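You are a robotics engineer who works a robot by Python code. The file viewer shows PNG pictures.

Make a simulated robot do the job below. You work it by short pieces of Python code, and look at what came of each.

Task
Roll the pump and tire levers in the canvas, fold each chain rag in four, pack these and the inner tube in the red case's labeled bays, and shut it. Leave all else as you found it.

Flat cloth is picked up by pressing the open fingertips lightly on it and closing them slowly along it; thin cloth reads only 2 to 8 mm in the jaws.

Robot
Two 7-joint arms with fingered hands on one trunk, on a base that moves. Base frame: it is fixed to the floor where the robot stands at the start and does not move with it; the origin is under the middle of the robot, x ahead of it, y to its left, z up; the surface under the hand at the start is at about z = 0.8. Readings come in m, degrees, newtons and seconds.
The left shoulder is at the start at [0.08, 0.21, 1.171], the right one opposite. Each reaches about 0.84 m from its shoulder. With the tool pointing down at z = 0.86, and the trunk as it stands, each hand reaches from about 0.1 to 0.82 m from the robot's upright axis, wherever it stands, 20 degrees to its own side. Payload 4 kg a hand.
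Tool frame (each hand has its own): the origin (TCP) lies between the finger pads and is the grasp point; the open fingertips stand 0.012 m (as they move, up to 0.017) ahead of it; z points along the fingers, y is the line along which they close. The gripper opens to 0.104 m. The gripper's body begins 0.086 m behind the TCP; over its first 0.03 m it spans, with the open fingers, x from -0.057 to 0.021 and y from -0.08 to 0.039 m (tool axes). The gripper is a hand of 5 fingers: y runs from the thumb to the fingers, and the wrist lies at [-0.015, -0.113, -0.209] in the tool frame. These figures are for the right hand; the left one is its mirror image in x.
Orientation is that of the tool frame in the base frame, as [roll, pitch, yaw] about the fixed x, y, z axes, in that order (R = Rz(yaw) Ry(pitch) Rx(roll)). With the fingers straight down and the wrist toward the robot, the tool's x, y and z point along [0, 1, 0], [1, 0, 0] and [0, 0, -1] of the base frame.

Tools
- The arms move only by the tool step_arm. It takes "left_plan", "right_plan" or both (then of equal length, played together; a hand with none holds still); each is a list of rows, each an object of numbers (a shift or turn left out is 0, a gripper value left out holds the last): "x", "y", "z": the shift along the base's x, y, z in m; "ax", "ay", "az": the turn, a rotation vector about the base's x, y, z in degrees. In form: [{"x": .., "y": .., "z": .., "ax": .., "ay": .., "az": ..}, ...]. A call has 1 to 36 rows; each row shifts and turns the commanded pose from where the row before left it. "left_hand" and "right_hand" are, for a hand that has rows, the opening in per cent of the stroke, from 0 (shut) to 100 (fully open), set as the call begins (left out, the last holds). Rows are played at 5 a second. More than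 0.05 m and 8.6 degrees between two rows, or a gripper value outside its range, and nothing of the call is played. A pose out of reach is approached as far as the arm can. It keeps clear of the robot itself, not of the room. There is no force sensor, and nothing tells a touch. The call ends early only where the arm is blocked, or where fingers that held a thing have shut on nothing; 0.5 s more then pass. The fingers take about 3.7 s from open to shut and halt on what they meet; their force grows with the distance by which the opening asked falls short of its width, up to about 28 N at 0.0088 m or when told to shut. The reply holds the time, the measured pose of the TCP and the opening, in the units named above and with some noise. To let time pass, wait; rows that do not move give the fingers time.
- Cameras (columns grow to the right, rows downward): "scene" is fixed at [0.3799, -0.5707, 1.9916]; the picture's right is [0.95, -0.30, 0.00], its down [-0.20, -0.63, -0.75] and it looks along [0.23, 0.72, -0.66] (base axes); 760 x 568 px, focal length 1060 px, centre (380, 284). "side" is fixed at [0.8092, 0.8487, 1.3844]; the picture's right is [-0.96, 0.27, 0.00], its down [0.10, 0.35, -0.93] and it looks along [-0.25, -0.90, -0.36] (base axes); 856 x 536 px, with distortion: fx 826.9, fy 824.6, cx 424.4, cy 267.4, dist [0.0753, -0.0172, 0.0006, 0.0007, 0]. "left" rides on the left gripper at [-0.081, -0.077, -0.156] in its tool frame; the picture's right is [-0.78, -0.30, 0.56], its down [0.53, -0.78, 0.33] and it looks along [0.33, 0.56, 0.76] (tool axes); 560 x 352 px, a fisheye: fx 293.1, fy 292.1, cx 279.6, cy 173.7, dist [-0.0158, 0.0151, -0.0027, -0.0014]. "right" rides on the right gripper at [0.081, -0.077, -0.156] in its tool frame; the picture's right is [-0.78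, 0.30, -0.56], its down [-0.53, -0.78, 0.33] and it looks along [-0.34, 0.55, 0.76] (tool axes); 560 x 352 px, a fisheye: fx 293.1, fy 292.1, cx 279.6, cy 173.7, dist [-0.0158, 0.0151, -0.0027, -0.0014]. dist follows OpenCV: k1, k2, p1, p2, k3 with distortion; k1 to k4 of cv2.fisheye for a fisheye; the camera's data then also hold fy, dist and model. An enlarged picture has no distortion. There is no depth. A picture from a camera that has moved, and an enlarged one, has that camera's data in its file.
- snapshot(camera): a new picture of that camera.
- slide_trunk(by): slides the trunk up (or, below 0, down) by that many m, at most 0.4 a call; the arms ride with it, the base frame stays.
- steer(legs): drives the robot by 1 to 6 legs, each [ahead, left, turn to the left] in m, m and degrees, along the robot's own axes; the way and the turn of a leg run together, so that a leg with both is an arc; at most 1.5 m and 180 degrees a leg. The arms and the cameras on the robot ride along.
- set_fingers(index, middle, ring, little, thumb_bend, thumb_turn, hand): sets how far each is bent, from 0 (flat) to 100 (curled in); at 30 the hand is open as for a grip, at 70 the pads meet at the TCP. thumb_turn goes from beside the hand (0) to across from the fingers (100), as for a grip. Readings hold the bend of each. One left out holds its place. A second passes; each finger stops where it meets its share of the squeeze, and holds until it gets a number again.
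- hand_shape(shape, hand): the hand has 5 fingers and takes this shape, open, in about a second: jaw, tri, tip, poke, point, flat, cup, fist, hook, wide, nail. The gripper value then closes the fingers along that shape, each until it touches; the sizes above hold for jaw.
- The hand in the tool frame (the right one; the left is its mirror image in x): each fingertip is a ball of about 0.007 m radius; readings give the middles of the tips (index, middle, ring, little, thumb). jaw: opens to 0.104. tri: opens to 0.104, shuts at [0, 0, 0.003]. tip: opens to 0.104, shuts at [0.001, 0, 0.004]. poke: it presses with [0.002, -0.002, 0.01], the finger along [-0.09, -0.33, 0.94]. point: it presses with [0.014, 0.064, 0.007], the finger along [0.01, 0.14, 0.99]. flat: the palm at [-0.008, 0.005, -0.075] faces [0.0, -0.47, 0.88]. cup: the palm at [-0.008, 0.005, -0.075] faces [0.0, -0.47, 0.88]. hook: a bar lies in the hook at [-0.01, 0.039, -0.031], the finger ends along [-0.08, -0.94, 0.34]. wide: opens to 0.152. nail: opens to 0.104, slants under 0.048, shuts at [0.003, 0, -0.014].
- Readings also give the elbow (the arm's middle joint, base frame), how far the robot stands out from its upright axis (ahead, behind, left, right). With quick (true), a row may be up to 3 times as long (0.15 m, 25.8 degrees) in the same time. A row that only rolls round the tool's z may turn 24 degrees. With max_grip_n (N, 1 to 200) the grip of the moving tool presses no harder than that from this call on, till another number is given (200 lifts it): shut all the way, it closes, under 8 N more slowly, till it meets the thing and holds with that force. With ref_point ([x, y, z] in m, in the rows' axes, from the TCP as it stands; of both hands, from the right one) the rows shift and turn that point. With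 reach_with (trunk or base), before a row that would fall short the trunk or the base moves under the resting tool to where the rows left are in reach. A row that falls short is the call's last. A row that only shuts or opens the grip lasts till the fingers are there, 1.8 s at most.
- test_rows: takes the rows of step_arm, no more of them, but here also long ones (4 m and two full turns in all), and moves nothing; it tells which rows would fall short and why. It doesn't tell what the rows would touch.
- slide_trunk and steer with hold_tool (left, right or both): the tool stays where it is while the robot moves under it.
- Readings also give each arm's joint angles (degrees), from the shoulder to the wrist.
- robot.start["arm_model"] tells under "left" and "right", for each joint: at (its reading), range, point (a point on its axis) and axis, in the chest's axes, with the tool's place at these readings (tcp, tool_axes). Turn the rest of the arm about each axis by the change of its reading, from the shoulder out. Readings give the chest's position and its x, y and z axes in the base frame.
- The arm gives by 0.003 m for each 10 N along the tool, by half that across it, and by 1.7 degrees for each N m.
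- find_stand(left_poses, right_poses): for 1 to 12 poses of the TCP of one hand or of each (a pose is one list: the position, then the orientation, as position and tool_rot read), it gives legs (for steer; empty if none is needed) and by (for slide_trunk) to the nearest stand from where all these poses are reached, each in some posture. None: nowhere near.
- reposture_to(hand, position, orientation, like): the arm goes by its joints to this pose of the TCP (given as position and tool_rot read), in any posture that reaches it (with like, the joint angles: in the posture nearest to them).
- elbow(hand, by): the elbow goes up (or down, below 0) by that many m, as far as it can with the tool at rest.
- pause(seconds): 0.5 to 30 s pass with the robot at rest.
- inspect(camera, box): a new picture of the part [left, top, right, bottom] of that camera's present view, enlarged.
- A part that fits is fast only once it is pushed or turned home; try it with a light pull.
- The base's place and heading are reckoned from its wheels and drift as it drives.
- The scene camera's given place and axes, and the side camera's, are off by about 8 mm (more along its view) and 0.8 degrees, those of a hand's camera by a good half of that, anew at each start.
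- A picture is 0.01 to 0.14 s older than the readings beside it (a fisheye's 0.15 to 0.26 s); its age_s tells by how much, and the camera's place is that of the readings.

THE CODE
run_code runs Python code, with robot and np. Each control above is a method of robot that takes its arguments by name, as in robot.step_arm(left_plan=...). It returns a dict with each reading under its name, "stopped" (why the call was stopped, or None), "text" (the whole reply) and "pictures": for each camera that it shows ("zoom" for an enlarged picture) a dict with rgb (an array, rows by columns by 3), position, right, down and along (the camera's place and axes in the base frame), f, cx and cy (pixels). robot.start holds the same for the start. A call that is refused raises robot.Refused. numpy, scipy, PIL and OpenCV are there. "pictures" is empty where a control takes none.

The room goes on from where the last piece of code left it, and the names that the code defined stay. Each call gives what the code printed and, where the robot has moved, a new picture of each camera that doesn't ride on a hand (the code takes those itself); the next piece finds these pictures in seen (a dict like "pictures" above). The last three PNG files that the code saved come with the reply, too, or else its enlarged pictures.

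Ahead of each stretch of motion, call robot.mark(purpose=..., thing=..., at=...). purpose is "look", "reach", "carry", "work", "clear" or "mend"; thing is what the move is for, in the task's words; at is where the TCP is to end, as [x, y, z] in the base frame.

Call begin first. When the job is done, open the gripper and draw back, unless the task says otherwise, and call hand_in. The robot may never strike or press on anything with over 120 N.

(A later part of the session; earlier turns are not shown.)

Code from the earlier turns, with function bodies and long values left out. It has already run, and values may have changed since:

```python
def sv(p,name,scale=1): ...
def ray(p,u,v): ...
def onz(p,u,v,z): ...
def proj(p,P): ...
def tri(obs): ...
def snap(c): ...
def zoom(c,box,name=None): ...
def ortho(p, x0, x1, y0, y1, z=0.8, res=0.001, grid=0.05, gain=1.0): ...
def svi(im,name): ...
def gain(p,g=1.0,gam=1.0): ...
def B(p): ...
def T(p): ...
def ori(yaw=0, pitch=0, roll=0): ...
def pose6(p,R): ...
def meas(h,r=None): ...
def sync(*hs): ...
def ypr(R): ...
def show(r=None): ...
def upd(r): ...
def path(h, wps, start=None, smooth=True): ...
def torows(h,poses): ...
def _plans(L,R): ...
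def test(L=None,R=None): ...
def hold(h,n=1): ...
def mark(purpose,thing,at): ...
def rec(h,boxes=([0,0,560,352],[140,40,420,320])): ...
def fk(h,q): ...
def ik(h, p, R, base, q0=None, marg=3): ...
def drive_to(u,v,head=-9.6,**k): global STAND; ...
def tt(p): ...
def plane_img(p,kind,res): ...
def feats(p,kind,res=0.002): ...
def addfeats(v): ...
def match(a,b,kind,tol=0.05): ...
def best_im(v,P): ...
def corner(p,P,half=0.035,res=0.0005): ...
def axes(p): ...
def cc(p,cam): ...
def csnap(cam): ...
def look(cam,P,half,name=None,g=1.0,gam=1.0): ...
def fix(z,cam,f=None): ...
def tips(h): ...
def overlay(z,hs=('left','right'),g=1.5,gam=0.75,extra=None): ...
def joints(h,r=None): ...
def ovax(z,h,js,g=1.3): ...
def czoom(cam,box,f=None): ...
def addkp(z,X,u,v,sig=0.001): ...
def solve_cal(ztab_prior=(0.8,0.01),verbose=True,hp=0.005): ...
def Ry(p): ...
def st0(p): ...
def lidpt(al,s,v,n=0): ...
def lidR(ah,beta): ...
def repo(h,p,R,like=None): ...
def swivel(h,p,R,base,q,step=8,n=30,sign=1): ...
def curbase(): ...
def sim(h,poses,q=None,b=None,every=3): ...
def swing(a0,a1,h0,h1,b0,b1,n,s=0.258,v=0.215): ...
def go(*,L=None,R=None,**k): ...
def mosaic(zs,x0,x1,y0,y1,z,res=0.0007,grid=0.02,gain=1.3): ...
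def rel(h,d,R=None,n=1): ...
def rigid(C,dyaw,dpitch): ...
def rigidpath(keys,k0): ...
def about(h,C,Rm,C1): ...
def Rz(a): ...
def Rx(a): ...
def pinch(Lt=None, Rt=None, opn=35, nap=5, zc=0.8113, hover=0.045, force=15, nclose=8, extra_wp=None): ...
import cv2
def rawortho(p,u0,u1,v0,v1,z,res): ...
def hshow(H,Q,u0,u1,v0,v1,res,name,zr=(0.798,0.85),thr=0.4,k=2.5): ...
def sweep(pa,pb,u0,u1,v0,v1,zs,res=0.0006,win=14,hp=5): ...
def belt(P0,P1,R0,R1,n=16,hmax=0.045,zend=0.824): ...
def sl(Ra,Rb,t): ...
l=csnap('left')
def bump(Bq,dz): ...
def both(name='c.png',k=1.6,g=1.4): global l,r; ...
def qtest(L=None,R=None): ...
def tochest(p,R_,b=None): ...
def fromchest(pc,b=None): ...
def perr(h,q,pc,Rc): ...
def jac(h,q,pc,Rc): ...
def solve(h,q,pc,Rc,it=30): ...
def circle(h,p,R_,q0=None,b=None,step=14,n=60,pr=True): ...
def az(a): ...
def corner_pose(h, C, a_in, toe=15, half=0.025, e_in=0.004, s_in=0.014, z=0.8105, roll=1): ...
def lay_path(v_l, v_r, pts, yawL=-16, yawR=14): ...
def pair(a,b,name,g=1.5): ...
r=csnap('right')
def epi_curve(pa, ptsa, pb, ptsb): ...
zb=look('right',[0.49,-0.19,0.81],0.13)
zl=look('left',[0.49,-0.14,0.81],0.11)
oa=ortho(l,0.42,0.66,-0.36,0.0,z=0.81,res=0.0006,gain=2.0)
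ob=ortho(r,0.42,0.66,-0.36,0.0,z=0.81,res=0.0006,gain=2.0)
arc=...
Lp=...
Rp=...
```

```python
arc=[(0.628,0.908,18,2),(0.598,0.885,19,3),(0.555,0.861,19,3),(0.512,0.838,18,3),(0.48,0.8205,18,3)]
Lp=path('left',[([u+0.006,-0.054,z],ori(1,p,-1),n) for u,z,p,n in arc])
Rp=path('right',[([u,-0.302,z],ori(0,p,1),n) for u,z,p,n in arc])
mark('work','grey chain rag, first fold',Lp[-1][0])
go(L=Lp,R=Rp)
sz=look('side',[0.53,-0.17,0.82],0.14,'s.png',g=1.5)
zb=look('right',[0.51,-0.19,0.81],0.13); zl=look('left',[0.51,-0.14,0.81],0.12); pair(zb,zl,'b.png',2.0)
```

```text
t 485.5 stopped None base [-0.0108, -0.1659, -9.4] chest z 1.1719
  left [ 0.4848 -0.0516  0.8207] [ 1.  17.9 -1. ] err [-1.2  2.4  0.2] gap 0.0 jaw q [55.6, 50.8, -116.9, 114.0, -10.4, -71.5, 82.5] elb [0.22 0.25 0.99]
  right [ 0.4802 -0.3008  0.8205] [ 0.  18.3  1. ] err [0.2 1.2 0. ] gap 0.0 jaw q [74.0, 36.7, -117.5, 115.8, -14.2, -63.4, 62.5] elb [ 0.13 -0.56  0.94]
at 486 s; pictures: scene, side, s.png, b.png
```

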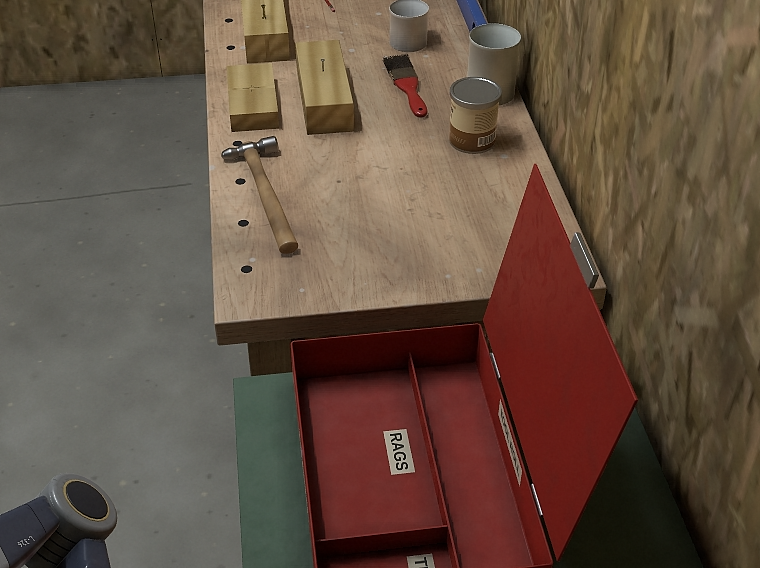

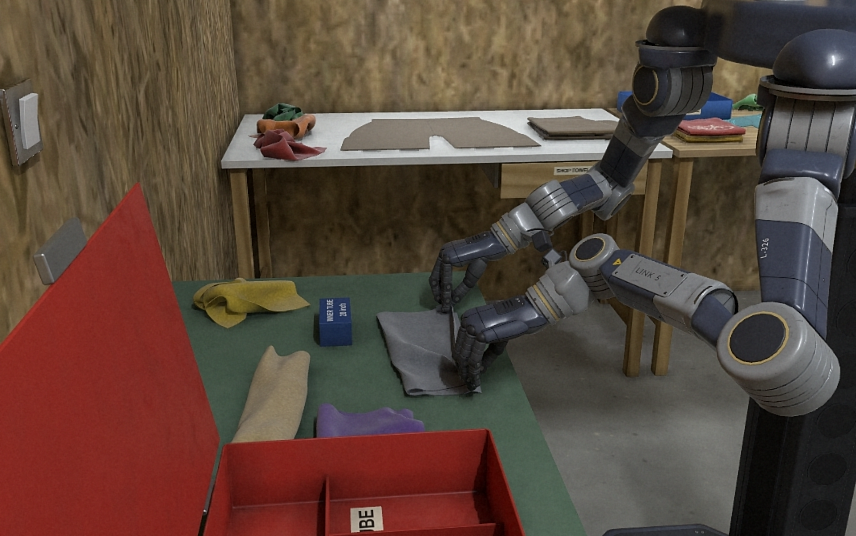

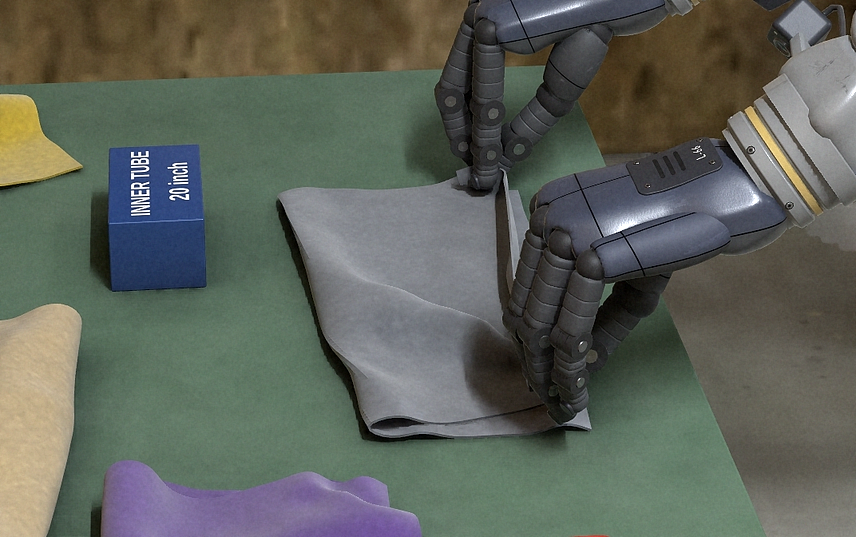

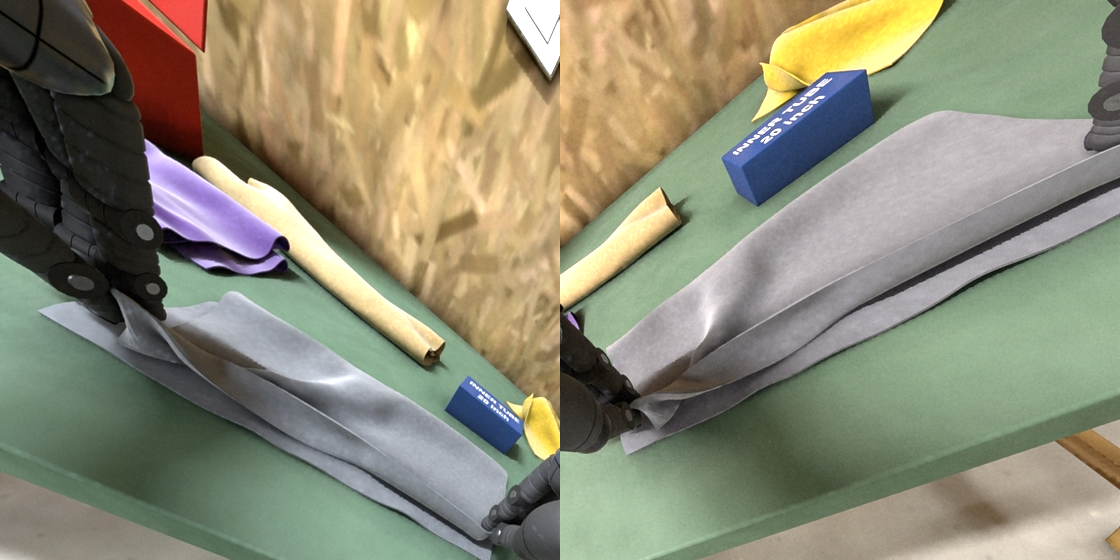

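```python
Lp=path('left',[([0.477,-0.052,0.8175],ori(1,19,-1),2)]);Rp=path('right',[([0.471,-0.302,0.8175],ori(0,19,1),2)])
go(L=Lp,R=Rp)
mark('clear','grey chain rag',[0.48,-0.052,0.90])
Lp=path('left',[([0.473,-0.052,0.819],None,2),([0.464,-0.052,0.83],None,2),([0.475,-0.055,0.87],ori(-8,12,0),3),([0.50,-0.06,0.93],ori(-25,4,0),4)])
Rp=path('right',[([0.467,-0.302,0.819],None,2),([0.458,-0.302,0.83],None,2),([0.47,-0.315,0.87],ori(6,12,0),3),([0.50,-0.38,0.95],ori(20,4,0),4)])
go(L=Lp,R=Rp,lh=45,rh=40)
sz=look('side',[0.53,-0.17,0.82],0.14,'s.png',g=1.5)
l=csnap('left');r=csnap('right')
oa=ortho(l,0.42,0.66,-0.36,0.02,z=0.806,res=0.0006,gain=1.8); ob=ortho(r,0.42,0.66,-0.36,0.02,z=0.806,res=0.0006,gain=1.8)
svi(np.vstack([oa,ob]),'o.png')
```

```text
t 486.3 stopped None base [-0.0108, -0.166, -9.4] chest z 1.1719
  left [ 0.4761 -0.0498  0.8178] [ 0.9 19.2 -1. ] err [-0.9  2.2  0.3] gap 0.0 jaw q [57.7, 50.2, -120.3, 115.0, -14.2, -71.6, 84.3] elb [0.21 0.25 0.99]
  right [ 0.4711 -0.3001  0.8171] [ 0.2 18.9  1. ] err [ 0.1  1.9 -0.4] gap 0.0 jaw q [76.5, 37.1, -121.7, 116.7, -17.1, -62.9, 64.7] elb [ 0.13 -0.56  0.94]
t 489.0 stopped None base [-0.0108, -0.166, -9.4] chest z 1.1725
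  left [ 0.4993 -0.0582  0.9302] [-24.8   4.1   0.1] err [-0.7  1.8  0.2] gap 0.0477 jaw q [51.2, 79.5, -92.8, 114.3, 51.1, -60.5, 45.5] elb [0.27 0.29 1.12]
  right [ 0.5009 -0.3791  0.9497] [19.9  3.7 -0.2] err [ 0.9  0.9 -0.3] gap 0.0409 jaw q [67.6, 67.4, -79.7, 114.4, 57.4, -70.1, 22.3] elb [ 0.19 -0.64  1.05]
at 489 s; pictures: scene, side, s.png, o.png
```

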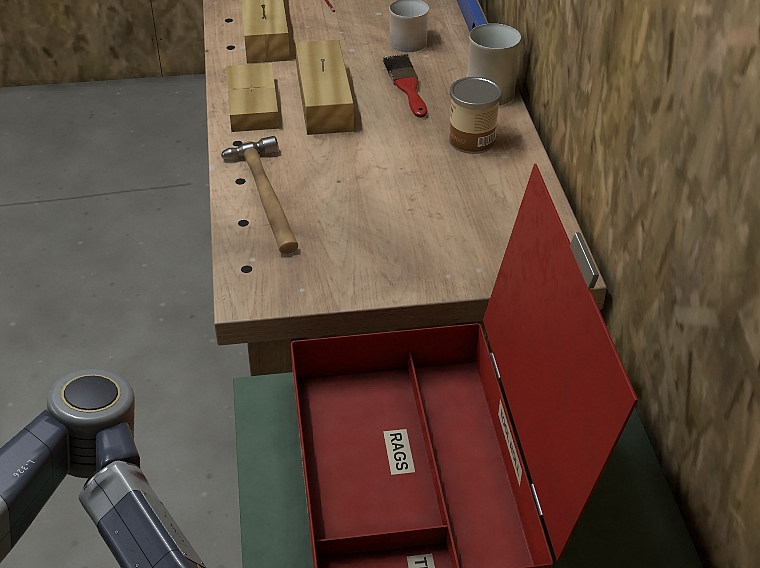

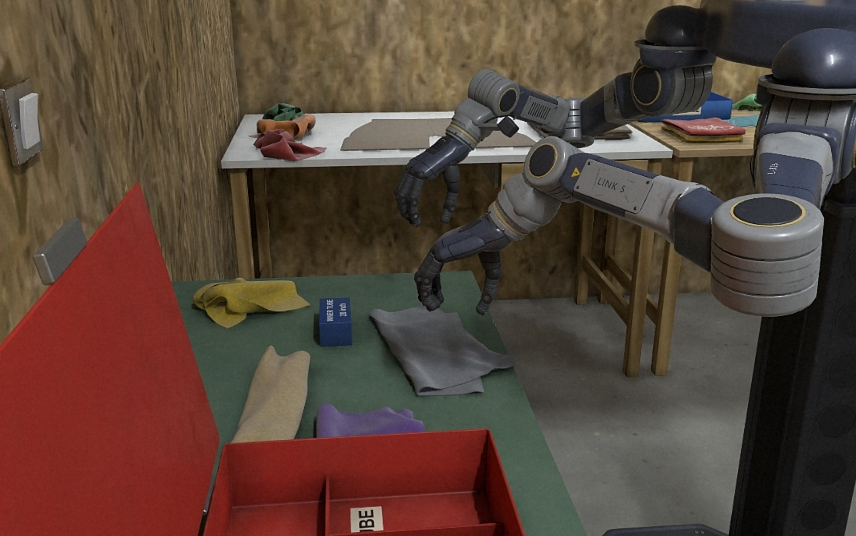

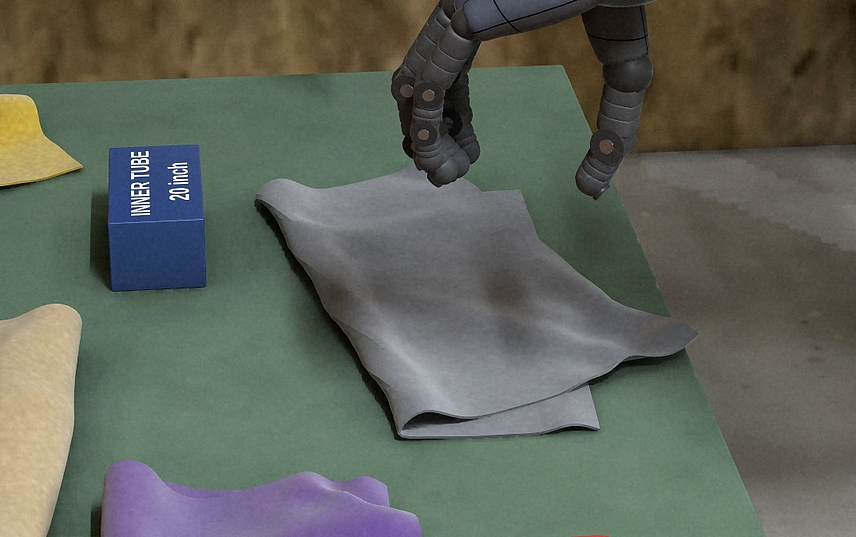

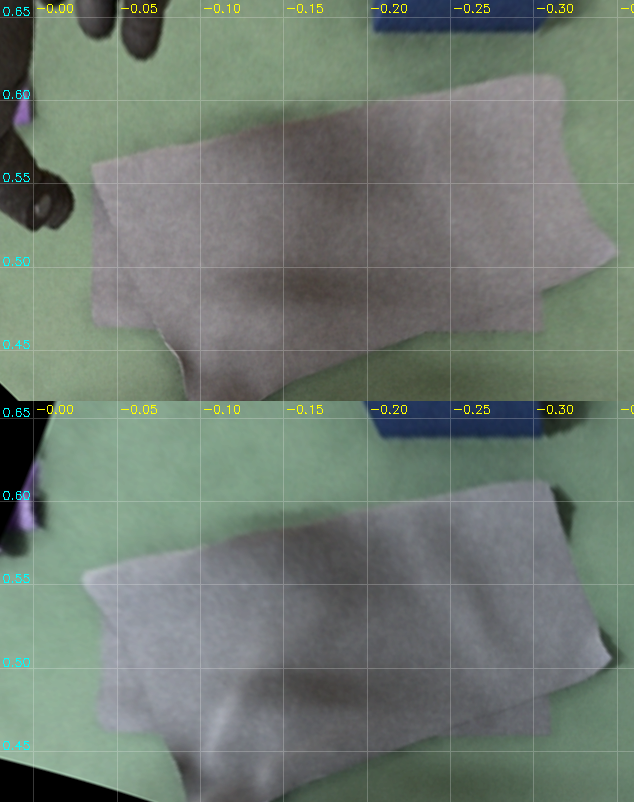

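```python
zs1=look('side',[0.42,-0.10,0.81],0.05); zl1=look('left',[0.42,-0.10,0.81],0.06); zr1=look('right',[0.42,-0.10,0.81],0.06)
zs2=look('side',[0.51,-0.33,0.81],0.05); zl2=look('left',[0.51,-0.33,0.81],0.06); zr2=look('right',[0.51,-0.33,0.81],0.06)
pair(zl1,zr1,'a.png',2.0); pair(zl2,zr2,'b.png',2.0)
svi(np.clip(np.vstack([zs1['rgb'],zs2['rgb']])*1.6,0,255).astype(np.uint8),'s.png')
```

```text
at 489 s; pictures: a.png, b.png, s.png
```

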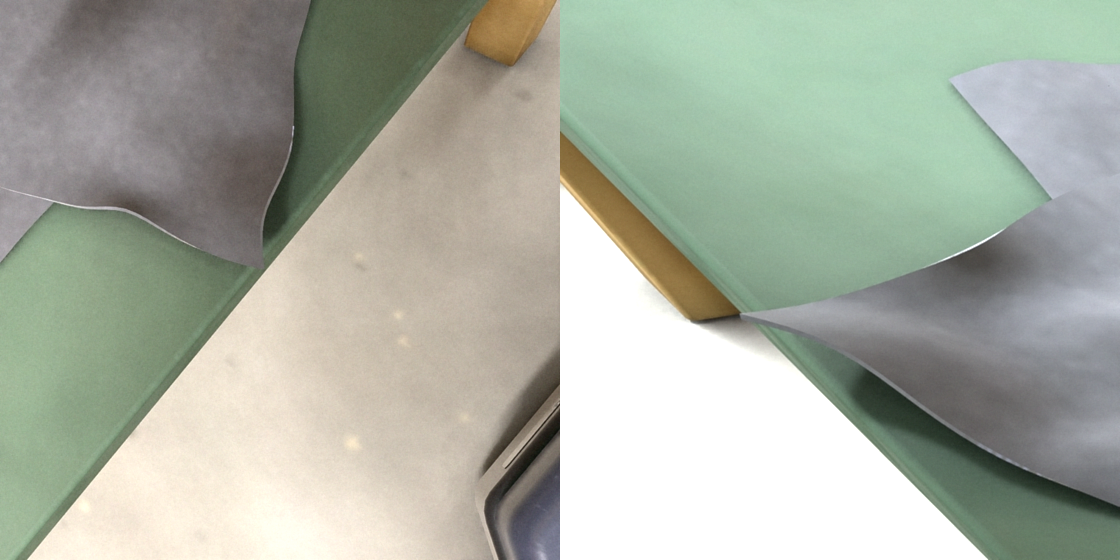

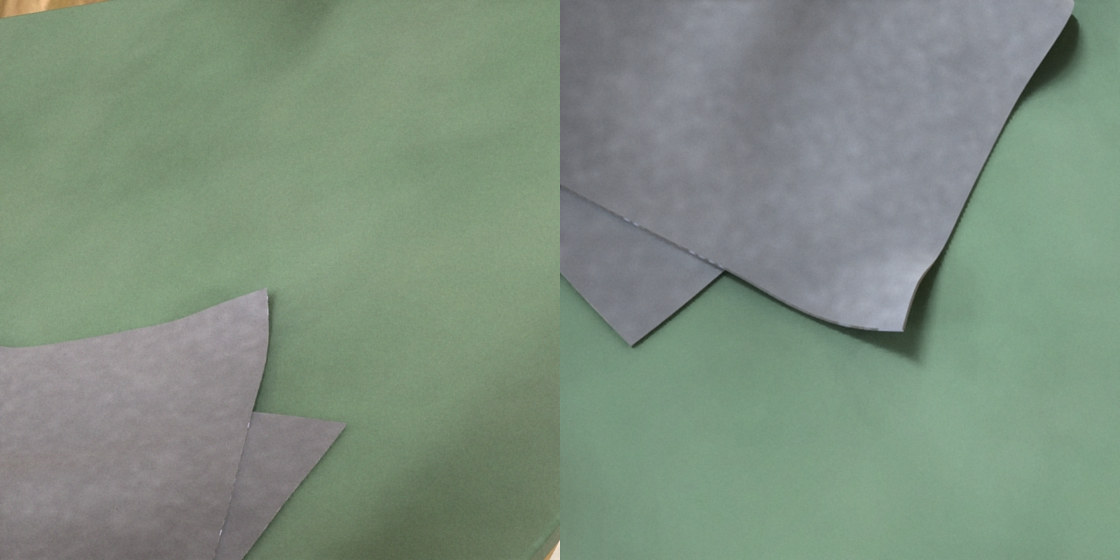

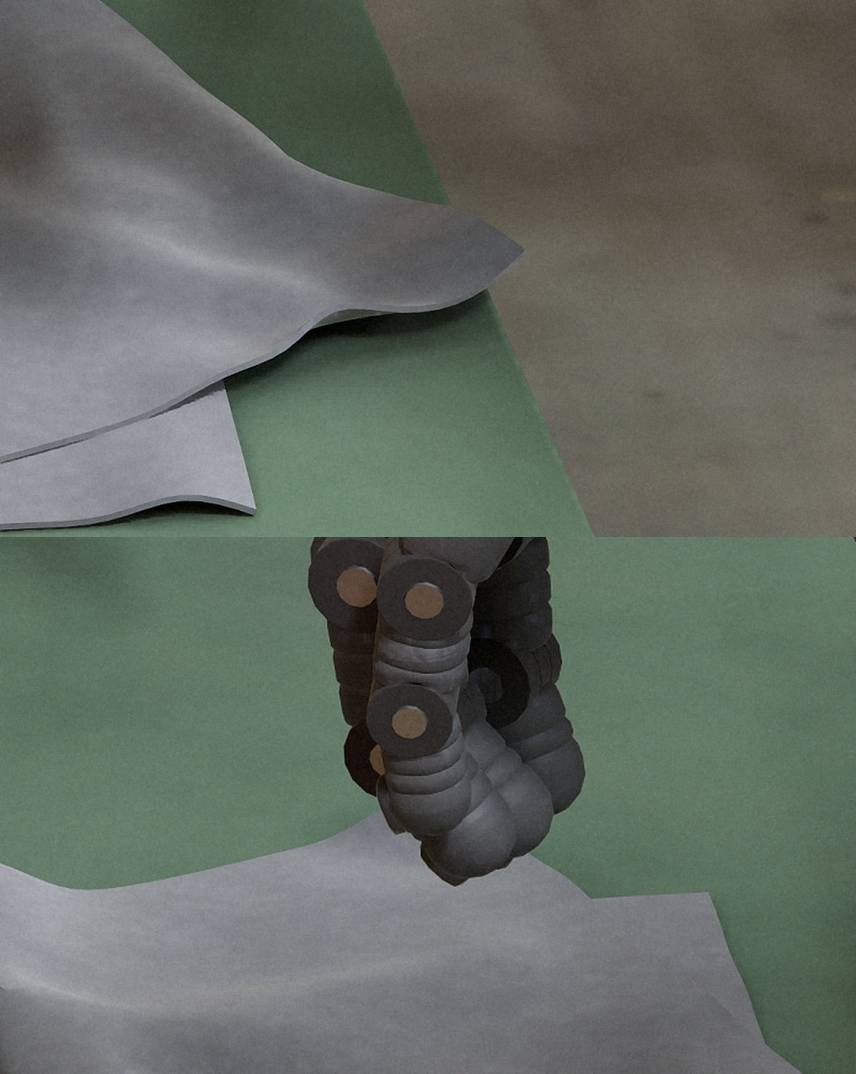

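```python
print('TL',tri([(zl1,262,267),(zr1,181,316),(zs1,524,250)]))
print('TL left edge',epi_curve(zl1,[(220,255),(180,240),(125,211),(55,203)],zs1,[(524,250),(485,290),(440,307),(340,311),(280,352),(225,378),(160,410)]))
print('TL near edge',epi_curve(zl1,[(263,230),(275,185),(293,135),(295,70),(308,10)],zs1,[(524,250),(480,218),(440,205),(340,180),(290,157),(200,85),(100,0)]))
print('TR',tri([(zl2,266,289),(zr2,344,331)]))
print('BR',tri([(zl2,346,425),(zr2,72,347),(zs2,709,892-537)]))
print('BL',tri([(zr1,390,81),(zs1,256,513)]))
```

```text
TL (array([ 0.4037, -0.0989,  0.813 ]), array([0.0014, 0.0008, 0.0008]))
TL left edge [(array([ 0.4154, -0.0943,  0.8063]), 0.0), (array([ 0.4253, -0.0905,  0.8071]), 0.0003), (array([ 0.4429, -0.0873,  0.8061]), 0.0001), (array([ 0.4615, -0.0746,  0.8041]), 0.0002)]
TL near edge [(array([ 0.41  , -0.1073,  0.816 ]), 0.0001), (array([ 0.4145, -0.1203,  0.8121]), 0.0004), (array([ 0.4204, -0.1368,  0.8066]), 0.0004), (array([ 0.4309, -0.1553,  0.8028]), 0.0001), (array([ 0.4384, -0.1747,  0.8015]), 0.0002)]
TR (array([ 0.5053, -0.3478,  0.809 ]), array([0.0004, 0.0004]))
BR (array([ 0.4614, -0.3102,  0.799 ]), array([0.0012, 0.0006, 0.0012]))
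BL (array([ 0.4637, -0.0353,  0.7987]), array([0.0002, 0.0002]))
at 489 s; pictures: none, as the robot has not moved
```

```python
thL=np.array([0.4195,-0.106,0]); yL=0; thR=np.array([0.511,-0.333,0]); yR=18
PL=thL+0.032*az(yL); PL[2]=0.8108; PR=thR+0.032*az(yR); PR[2]=0.8108
RL=ori(yL,2.5,-1); RR=ori(yR,2.5,1)
Lp=path('left',[(PL+[0.012,0.012,0.06],ori(-8,3,-1),4),(PL+[0,0,0.02],RL,3)])
Rp=path('right',[(PR+[-0.01,-0.015,0.065],RR,4),(PR+[0,0,0.02],RR,3)])
mark('mend','grey chain rag, pinch the two top corners',PL)
go(L=Lp,R=Rp,lh=48,rh=48)
zl1=look('left',[0.445,-0.105,0.805],0.06); zr2=look('right',[0.54,-0.325,0.805],0.06)
def dots(z,h,P,R_,g=0.05):
    im=gain(z,2.0,1.0).copy()
    sg=1 if h=='right' else -1
    for t,c in(([0,-g/2-0.008,0.011],(255,0,0)),([0.006*sg,g/2+0.007,0.011],(0,255,0)),([-0.011*sg,g/2+0.007,0.011],(0,255,255))):
        w=P+R_@np.array(t); w[2]=0.803
        cv2.circle(im,tuple(int(x) for x in proj(z,w)[0]),5,c,-1)
    return im
svi(np.hstack([dots(zl1,'left',PL,RL),dots(zr2,'right',PR,RR)]),'b.png')
```

```text
t 491.3 stopped None base [-0.0108, -0.1659, -9.4] chest z 1.173
  left [ 0.4509 -0.1042  0.8307] [-0.2  2.6 -1. ] err [-0.6  1.8 -0.1] gap 0.0502 jaw q [36.2, 60.5, -105.8, 113.7, 17.4, -83.1, 85.0] elb [0.3  0.22 1.03]
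  right [ 0.5422 -0.3222  0.8303] [18.1  2.2  0.9] err [ 0.8  0.9 -0.5] gap 0.0477 jaw q [55.6, 55.1, -91.2, 99.3, 38.0, -58.6, 29.2] elb [ 0.22 -0.59  1.  ]
at 491 s; pictures: scene, side, b.png
```

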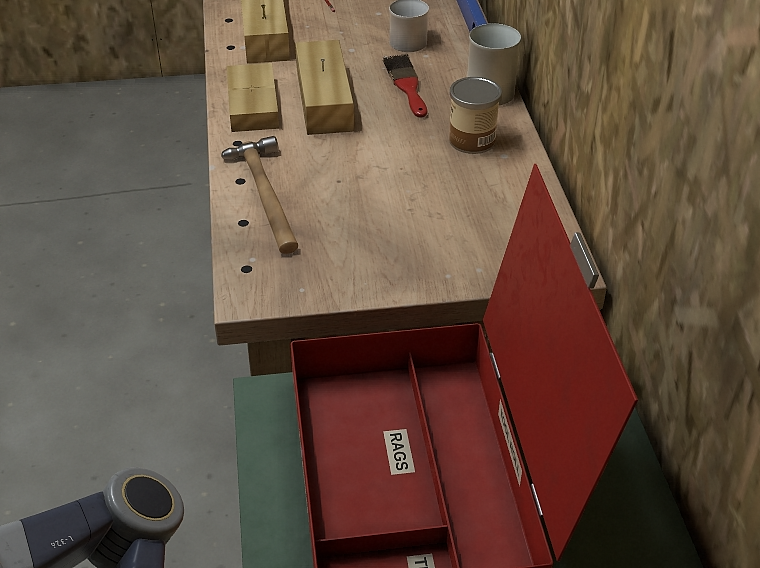

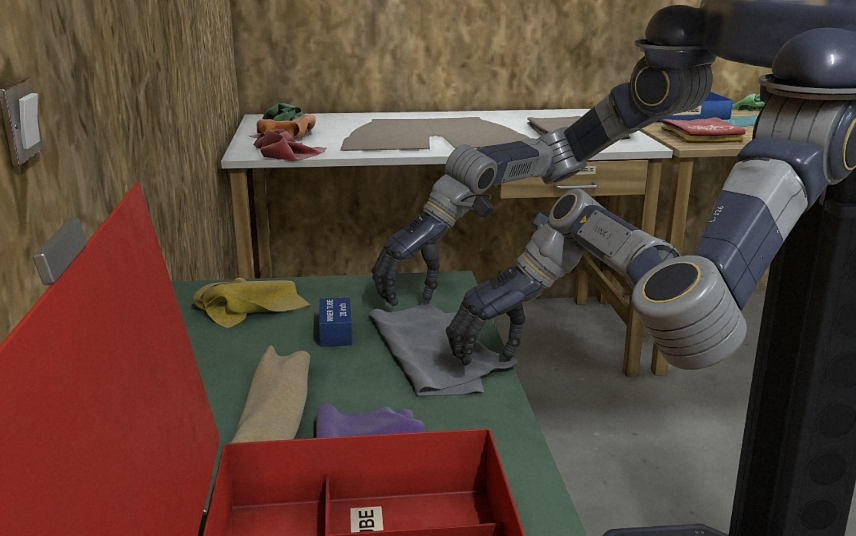

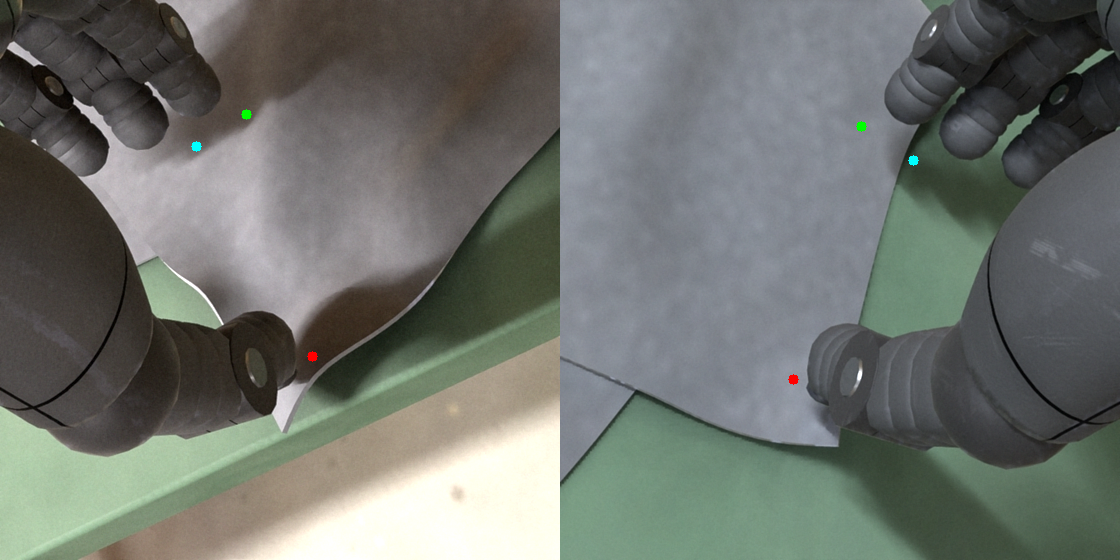

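```python
PL=np.array([0.4195+0.029,-0.106,0.8107])
go(L=path('left',[(PL,RL,3)]),R=path('right',[(PR,RR,3)]),lh=42)
Lp=path('left',[(PL+0.019*az(yL),RL,8),(None,None,4)],smooth=False); Rp=path('right',[(PR+0.021*az(yR),RR,9),(None,None,3)],smooth=False)
go(L=Lp,R=Rp,lh=0,rh=0,max_grip_n=7.5)
zl1=look('left',[0.465,-0.105,0.81],0.06); zr2=look('right',[0.56,-0.32,0.81],0.06); pair(zl1,zr2,'b.png',2.0)
sz=look('side',[0.51,-0.17,0.82],0.13,'s.png',g=1.5)
```

```text
t 492.4 stopped None base [-0.0108, -0.166, -9.4] chest z 1.1733
  left [ 0.4476 -0.1042  0.8133] [-0.2  2.6 -1. ] err [-0.9  1.8  2.6] gap 0.0437 jaw q [37.0, 58.5, -108.6, 112.1, 14.4, -81.2, 85.9] elb [0.29 0.21 1.02]
  right [ 0.5429 -0.3221  0.8137] [18.1  2.2  0.9] err [1.5 1.  2.9] gap 0.048 jaw q [55.8, 53.3, -92.5, 97.2, 36.5, -56.4, 28.4] elb [ 0.22 -0.59  1.  ]
t 495.3 stopped None base [-0.0108, -0.166, -9.4] chest z 1.1717
  left [ 0.466  -0.1046  0.8136] [-0.3  2.6 -1.1] err [-1.5  1.4  2.9] gap 0.0 jaw q [36.0, 60.0, -106.5, 109.2, 17.0, -78.8, 84.3] elb [0.3  0.21 1.03]
  right [ 0.5625 -0.3158  0.8136] [18.2  2.3  0.8] err [1.1 0.8 2.8] gap 0.0 jaw q [51.3, 54.3, -89.8, 93.0, 37.7, -55.8, 28.0] elb [ 0.24 -0.58  1.  ]
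at 495 s; pictures: scene, side, b.png, s.png
```

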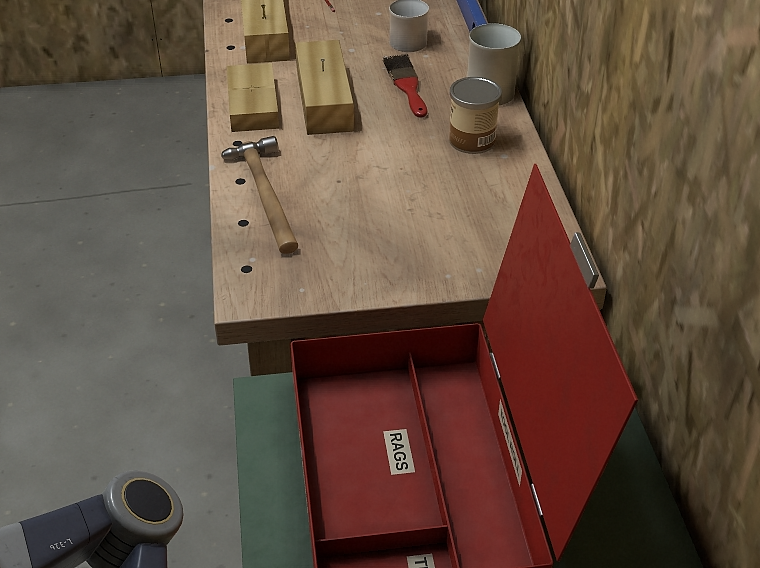

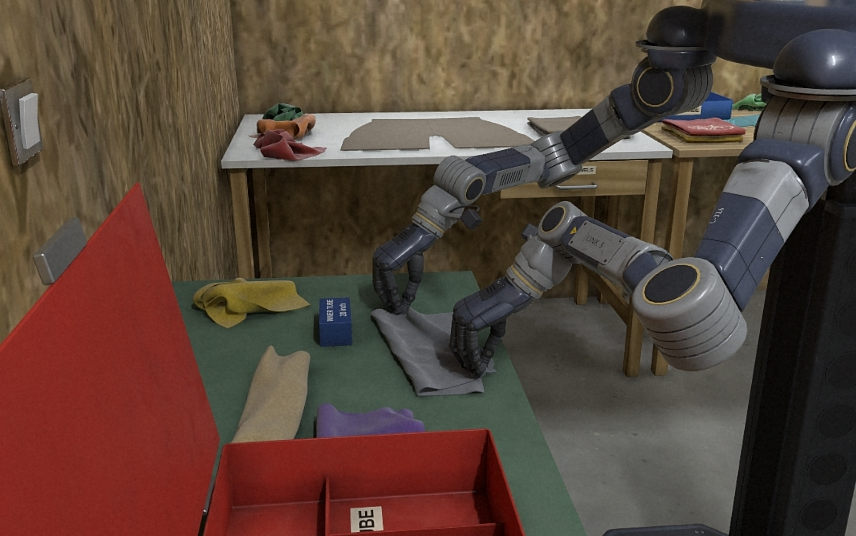

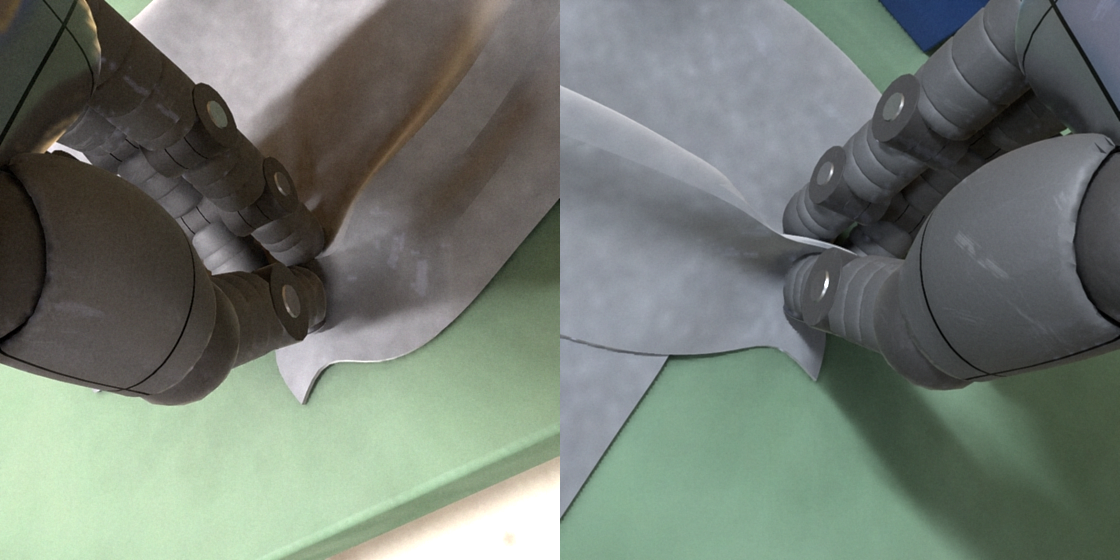

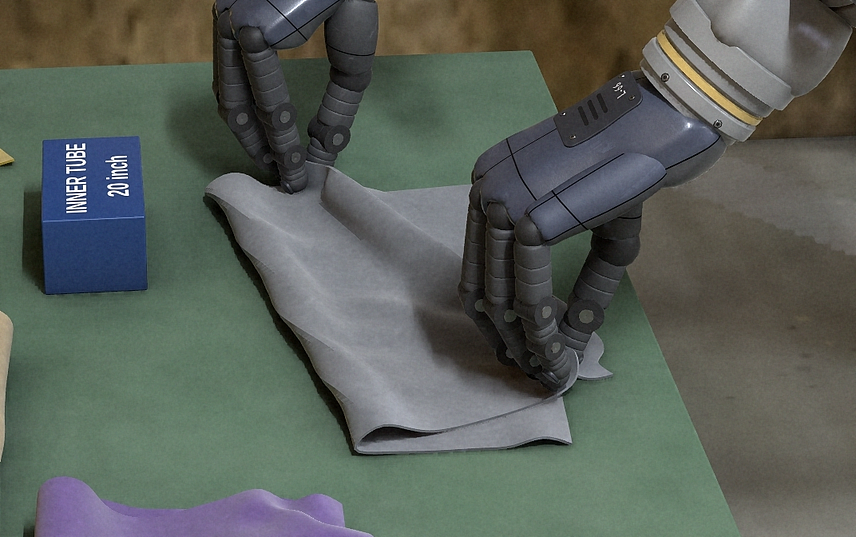

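```python
Lw=[([0.497,-0.091,0.858],ori(-6,2,-1),4),([0.56,-0.070,0.881],ori(-15,1,-1),4),([0.612,-0.0655,0.866],ori(-21,0,-1),4),([0.57,-0.0655,0.846],ori(-22,-4,-1),3),([0.524,-0.0655,0.821],ori(-22,0,-1),4)]
Rw=[([0.568,-0.311,0.848],ori(12,2,1),4),([0.588,-0.300,0.868],ori(3,1,1),4),([0.606,-0.297,0.862],ori(-3,0,1),4),([0.573,-0.297,0.845],ori(-4,-4,1),3),([0.53,-0.297,0.821],ori(-4,0,1),4)]
Lp=path('left',Lw);Rp=path('right',Rw)
print([round(float(np.linalg.norm(a[0]-b[0])),3) for a,b in zip(Lp,Rp)])
mark('work','grey chain rag, first fold',Lp[-1][0])
go(L=Lp,R=Rp,max_grip_n=15)
sz=look('side',[0.53,-0.17,0.82],0.14,'s.png',g=1.5)
l=csnap('left');r=csnap('right')
oa=ortho(l,0.42,0.66,-0.36,0.02,z=0.804,res=0.0006,gain=1.8); ob=ortho(r,0.42,0.66,-0.36,0.02,z=0.804,res=0.0006,gain=1.8)
svi(np.vstack([oa,ob]),'o.png')
```

```text
[0.231, 0.231, 0.231, 0.231, 0.232, 0.232, 0.232, 0.232, 0.232, 0.231, 0.232, 0.232, 0.232, 0.232, 0.232, 0.232, 0.232, 0.232, 0.232]
t 500.2 stopped None base [-0.0108, -0.1659, -9.4] chest z 1.1721
  left [ 0.5228 -0.063   0.821 ] [-21.9   0.2  -0.7] err [-1.2  2.5  0. ] gap 0.0 jaw q [46.3, 67.5, -102.5, 100.1, 39.8, -53.4, 46.2] elb [0.28 0.26 1.06]
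  right [ 0.5313 -0.2962  0.8211] [-4.1 -0.1  0.7] err [1.3 0.8 0.1] gap 0.0 jaw q [44.4, 50.5, -89.3, 100.6, 20.0, -76.7, 59.4] elb [ 0.25 -0.55  0.98]
at 500 s; pictures: scene, side, s.png, o.png
```

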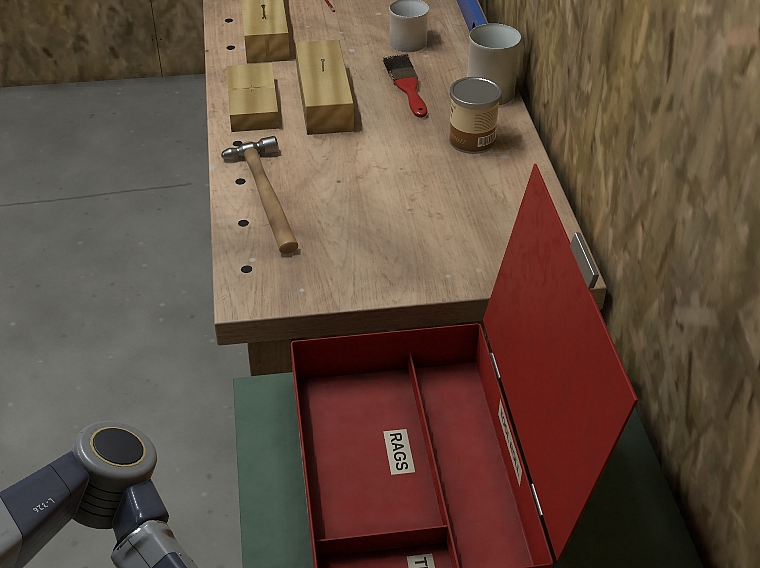

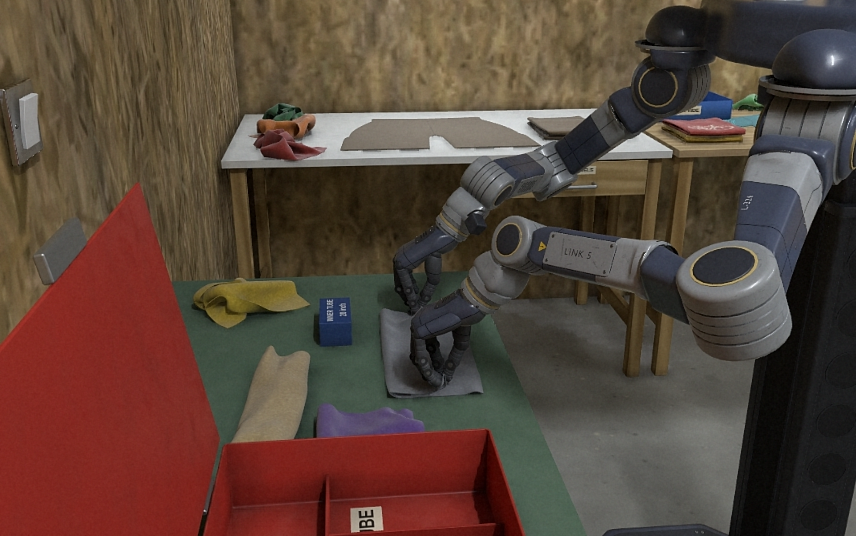

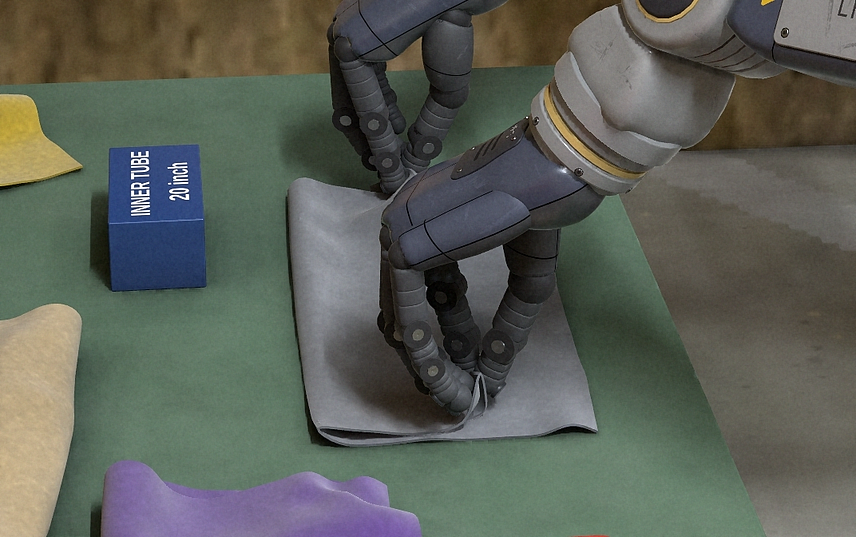

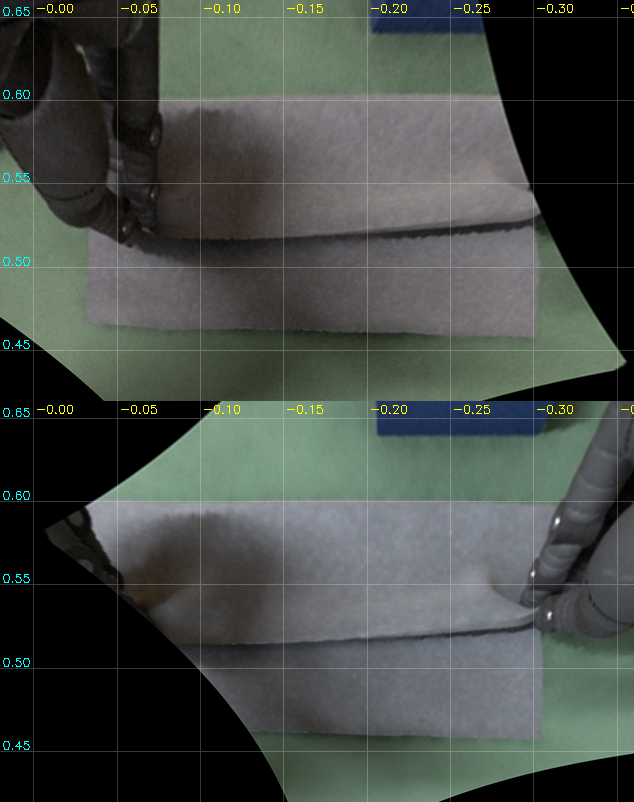

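```python
Lp=path('left',[([0.532,-0.0655,0.846],ori(-22,-12,-1),2),([0.553,-0.0655,0.866],ori(-22,-30,-1),3)])
Rp=path('right',[([0.538,-0.297,0.846],ori(0,-12,1),2),([0.557,-0.297,0.866],ori(6,-30,1),3)])
sim('left',Lp,every=5);sim('right',Rp,every=5)
mark('mend','grey chain rag, free the tucked edge',Lp[-1][0])
go(L=Lp,R=Rp)
sz=look('side',[0.54,-0.12,0.84],0.09,'s.png',g=1.7)
zb=look('right',[0.54,-0.17,0.83],0.12); zl=look('left',[0.54,-0.19,0.83],0.12); pair(zb,zl,'b.png',2.0)
```

```text
4 [ 0.553 -0.066  0.866] [ 22.  81. -92.  66.  81. -78.  23.] elb [0.36 0.17 1.13] wr [ 0.56 -0.05  1.1 ]
   4 [ 0.557 -0.297  0.866] [ 25.  68. -72.  68.  60. -91.  32.] elb [ 0.34 -0.51  1.06] wr [ 0.56 -0.32  1.1 ]
t 501.7 stopped None base [-0.0108, -0.166, -9.4] chest z 1.1732
  left [ 0.5519 -0.0644  0.8656] [-22.2 -30.2  -1. ] err [-1.1  1.1 -0.4] gap 0.0 jaw q [23.0, 80.9, -91.1, 67.7, 80.0, -78.7, 23.2] elb [0.36 0.18 1.13]
  right [ 0.5588 -0.2962  0.8658] [  6.3 -30.5   1.1] err [ 1.8  0.8 -0.2] gap 0.0 jaw q [24.9, 68.3, -71.6, 68.2, 60.2, -91.4, 31.3] elb [ 0.34 -0.51  1.06]
at 502 s; pictures: scene, side, s.png, b.png
```

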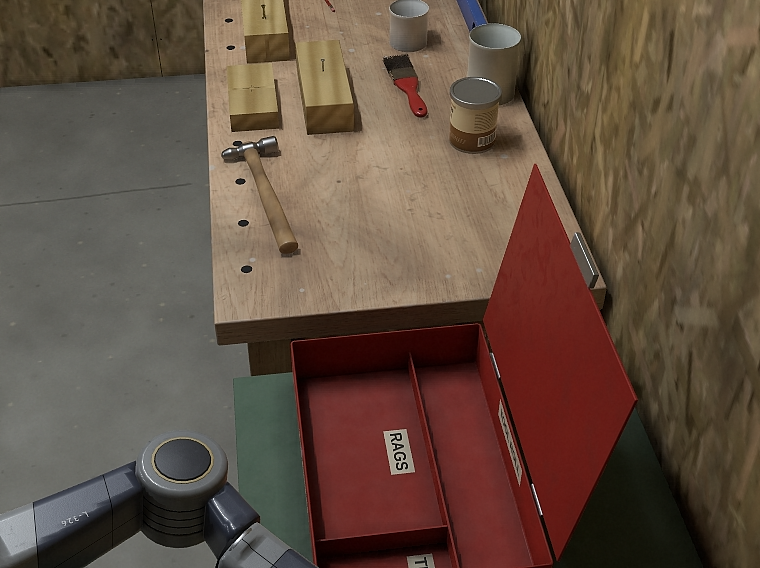

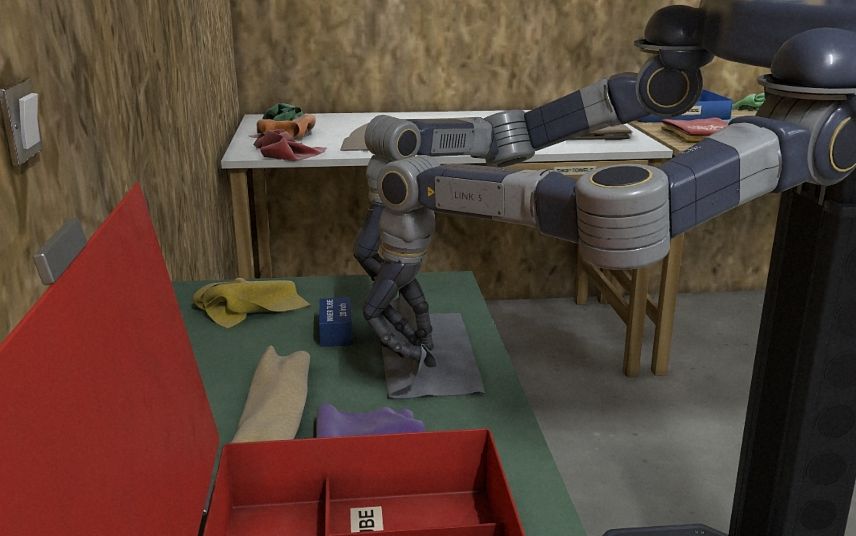

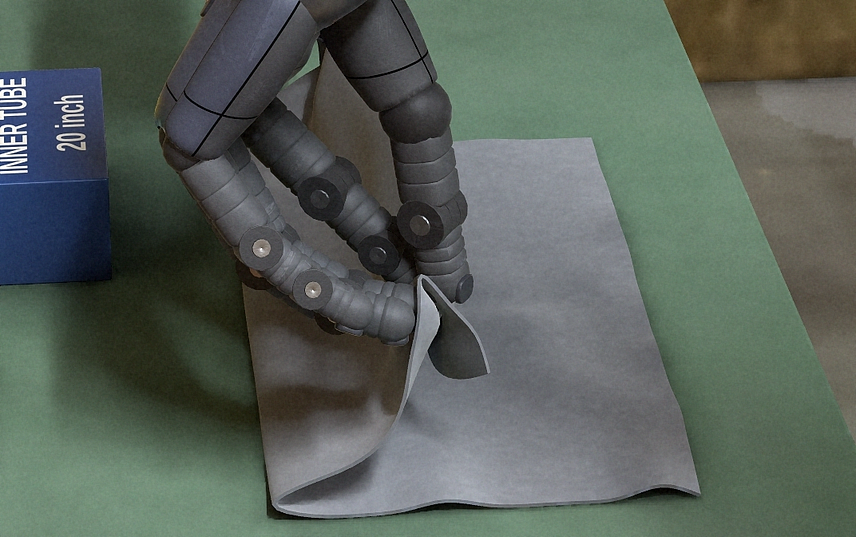

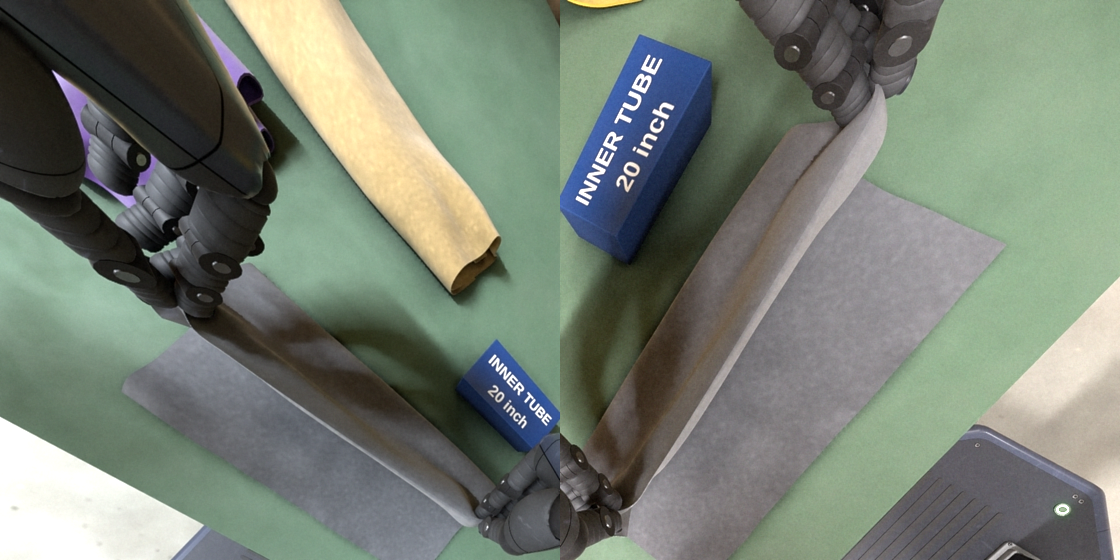

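```python
w=[(0.527,0.861,-30,2),(0.504,0.845,-30,2),(0.503,0.836,-28,2),(0.513,0.826,-16,2),(0.522,0.818,-2,3)]
Lp=path('left',[([u-0.002,-0.0655,z],ori(-22,p,-1),n) for u,z,p,n in w],smooth=False)
Rp=path('right',[([u+0.002,-0.297,z],ori(4,p,1),n) for u,z,p,n in w],smooth=False)
mark('work','grey chain rag, first fold',Lp[-1][0])
go(L=Lp,R=Rp)
sz=look('side',[0.52,-0.12,0.82],0.09,'s.png',g=1.7)
l=csnap('left');r=csnap('right')
oa=ortho(l,0.42,0.66,-0.36,0.02,z=0.804,res=0.0006,gain=1.8); ob=ortho(r,0.42,0.66,-0.36,0.02,z=0.804,res=0.0006,gain=1.8)
svi(np.vstack([oa,ob]),'o.png')
```

```text
t 504.5 stopped None base [-0.0108, -0.1659, -9.4] chest z 1.1734
  left [ 0.5184 -0.0642  0.8192] [-22.1  -1.7  -0.8] err [-1.6  1.3  1.2] gap 0.0 jaw q [44.9, 69.5, -103.6, 99.3, 42.5, -53.4, 47.0] elb [0.29 0.26 1.07]
  right [ 0.5245 -0.296   0.8176] [ 4.3 -2.1  0.9] err [ 0.5  1.  -0.4] gap 0.0 jaw q [47.3, 51.0, -89.8, 100.3, 26.2, -72.1, 49.2] elb [ 0.24 -0.56  0.98]
at 505 s; pictures: scene, side, s.png, o.png
```

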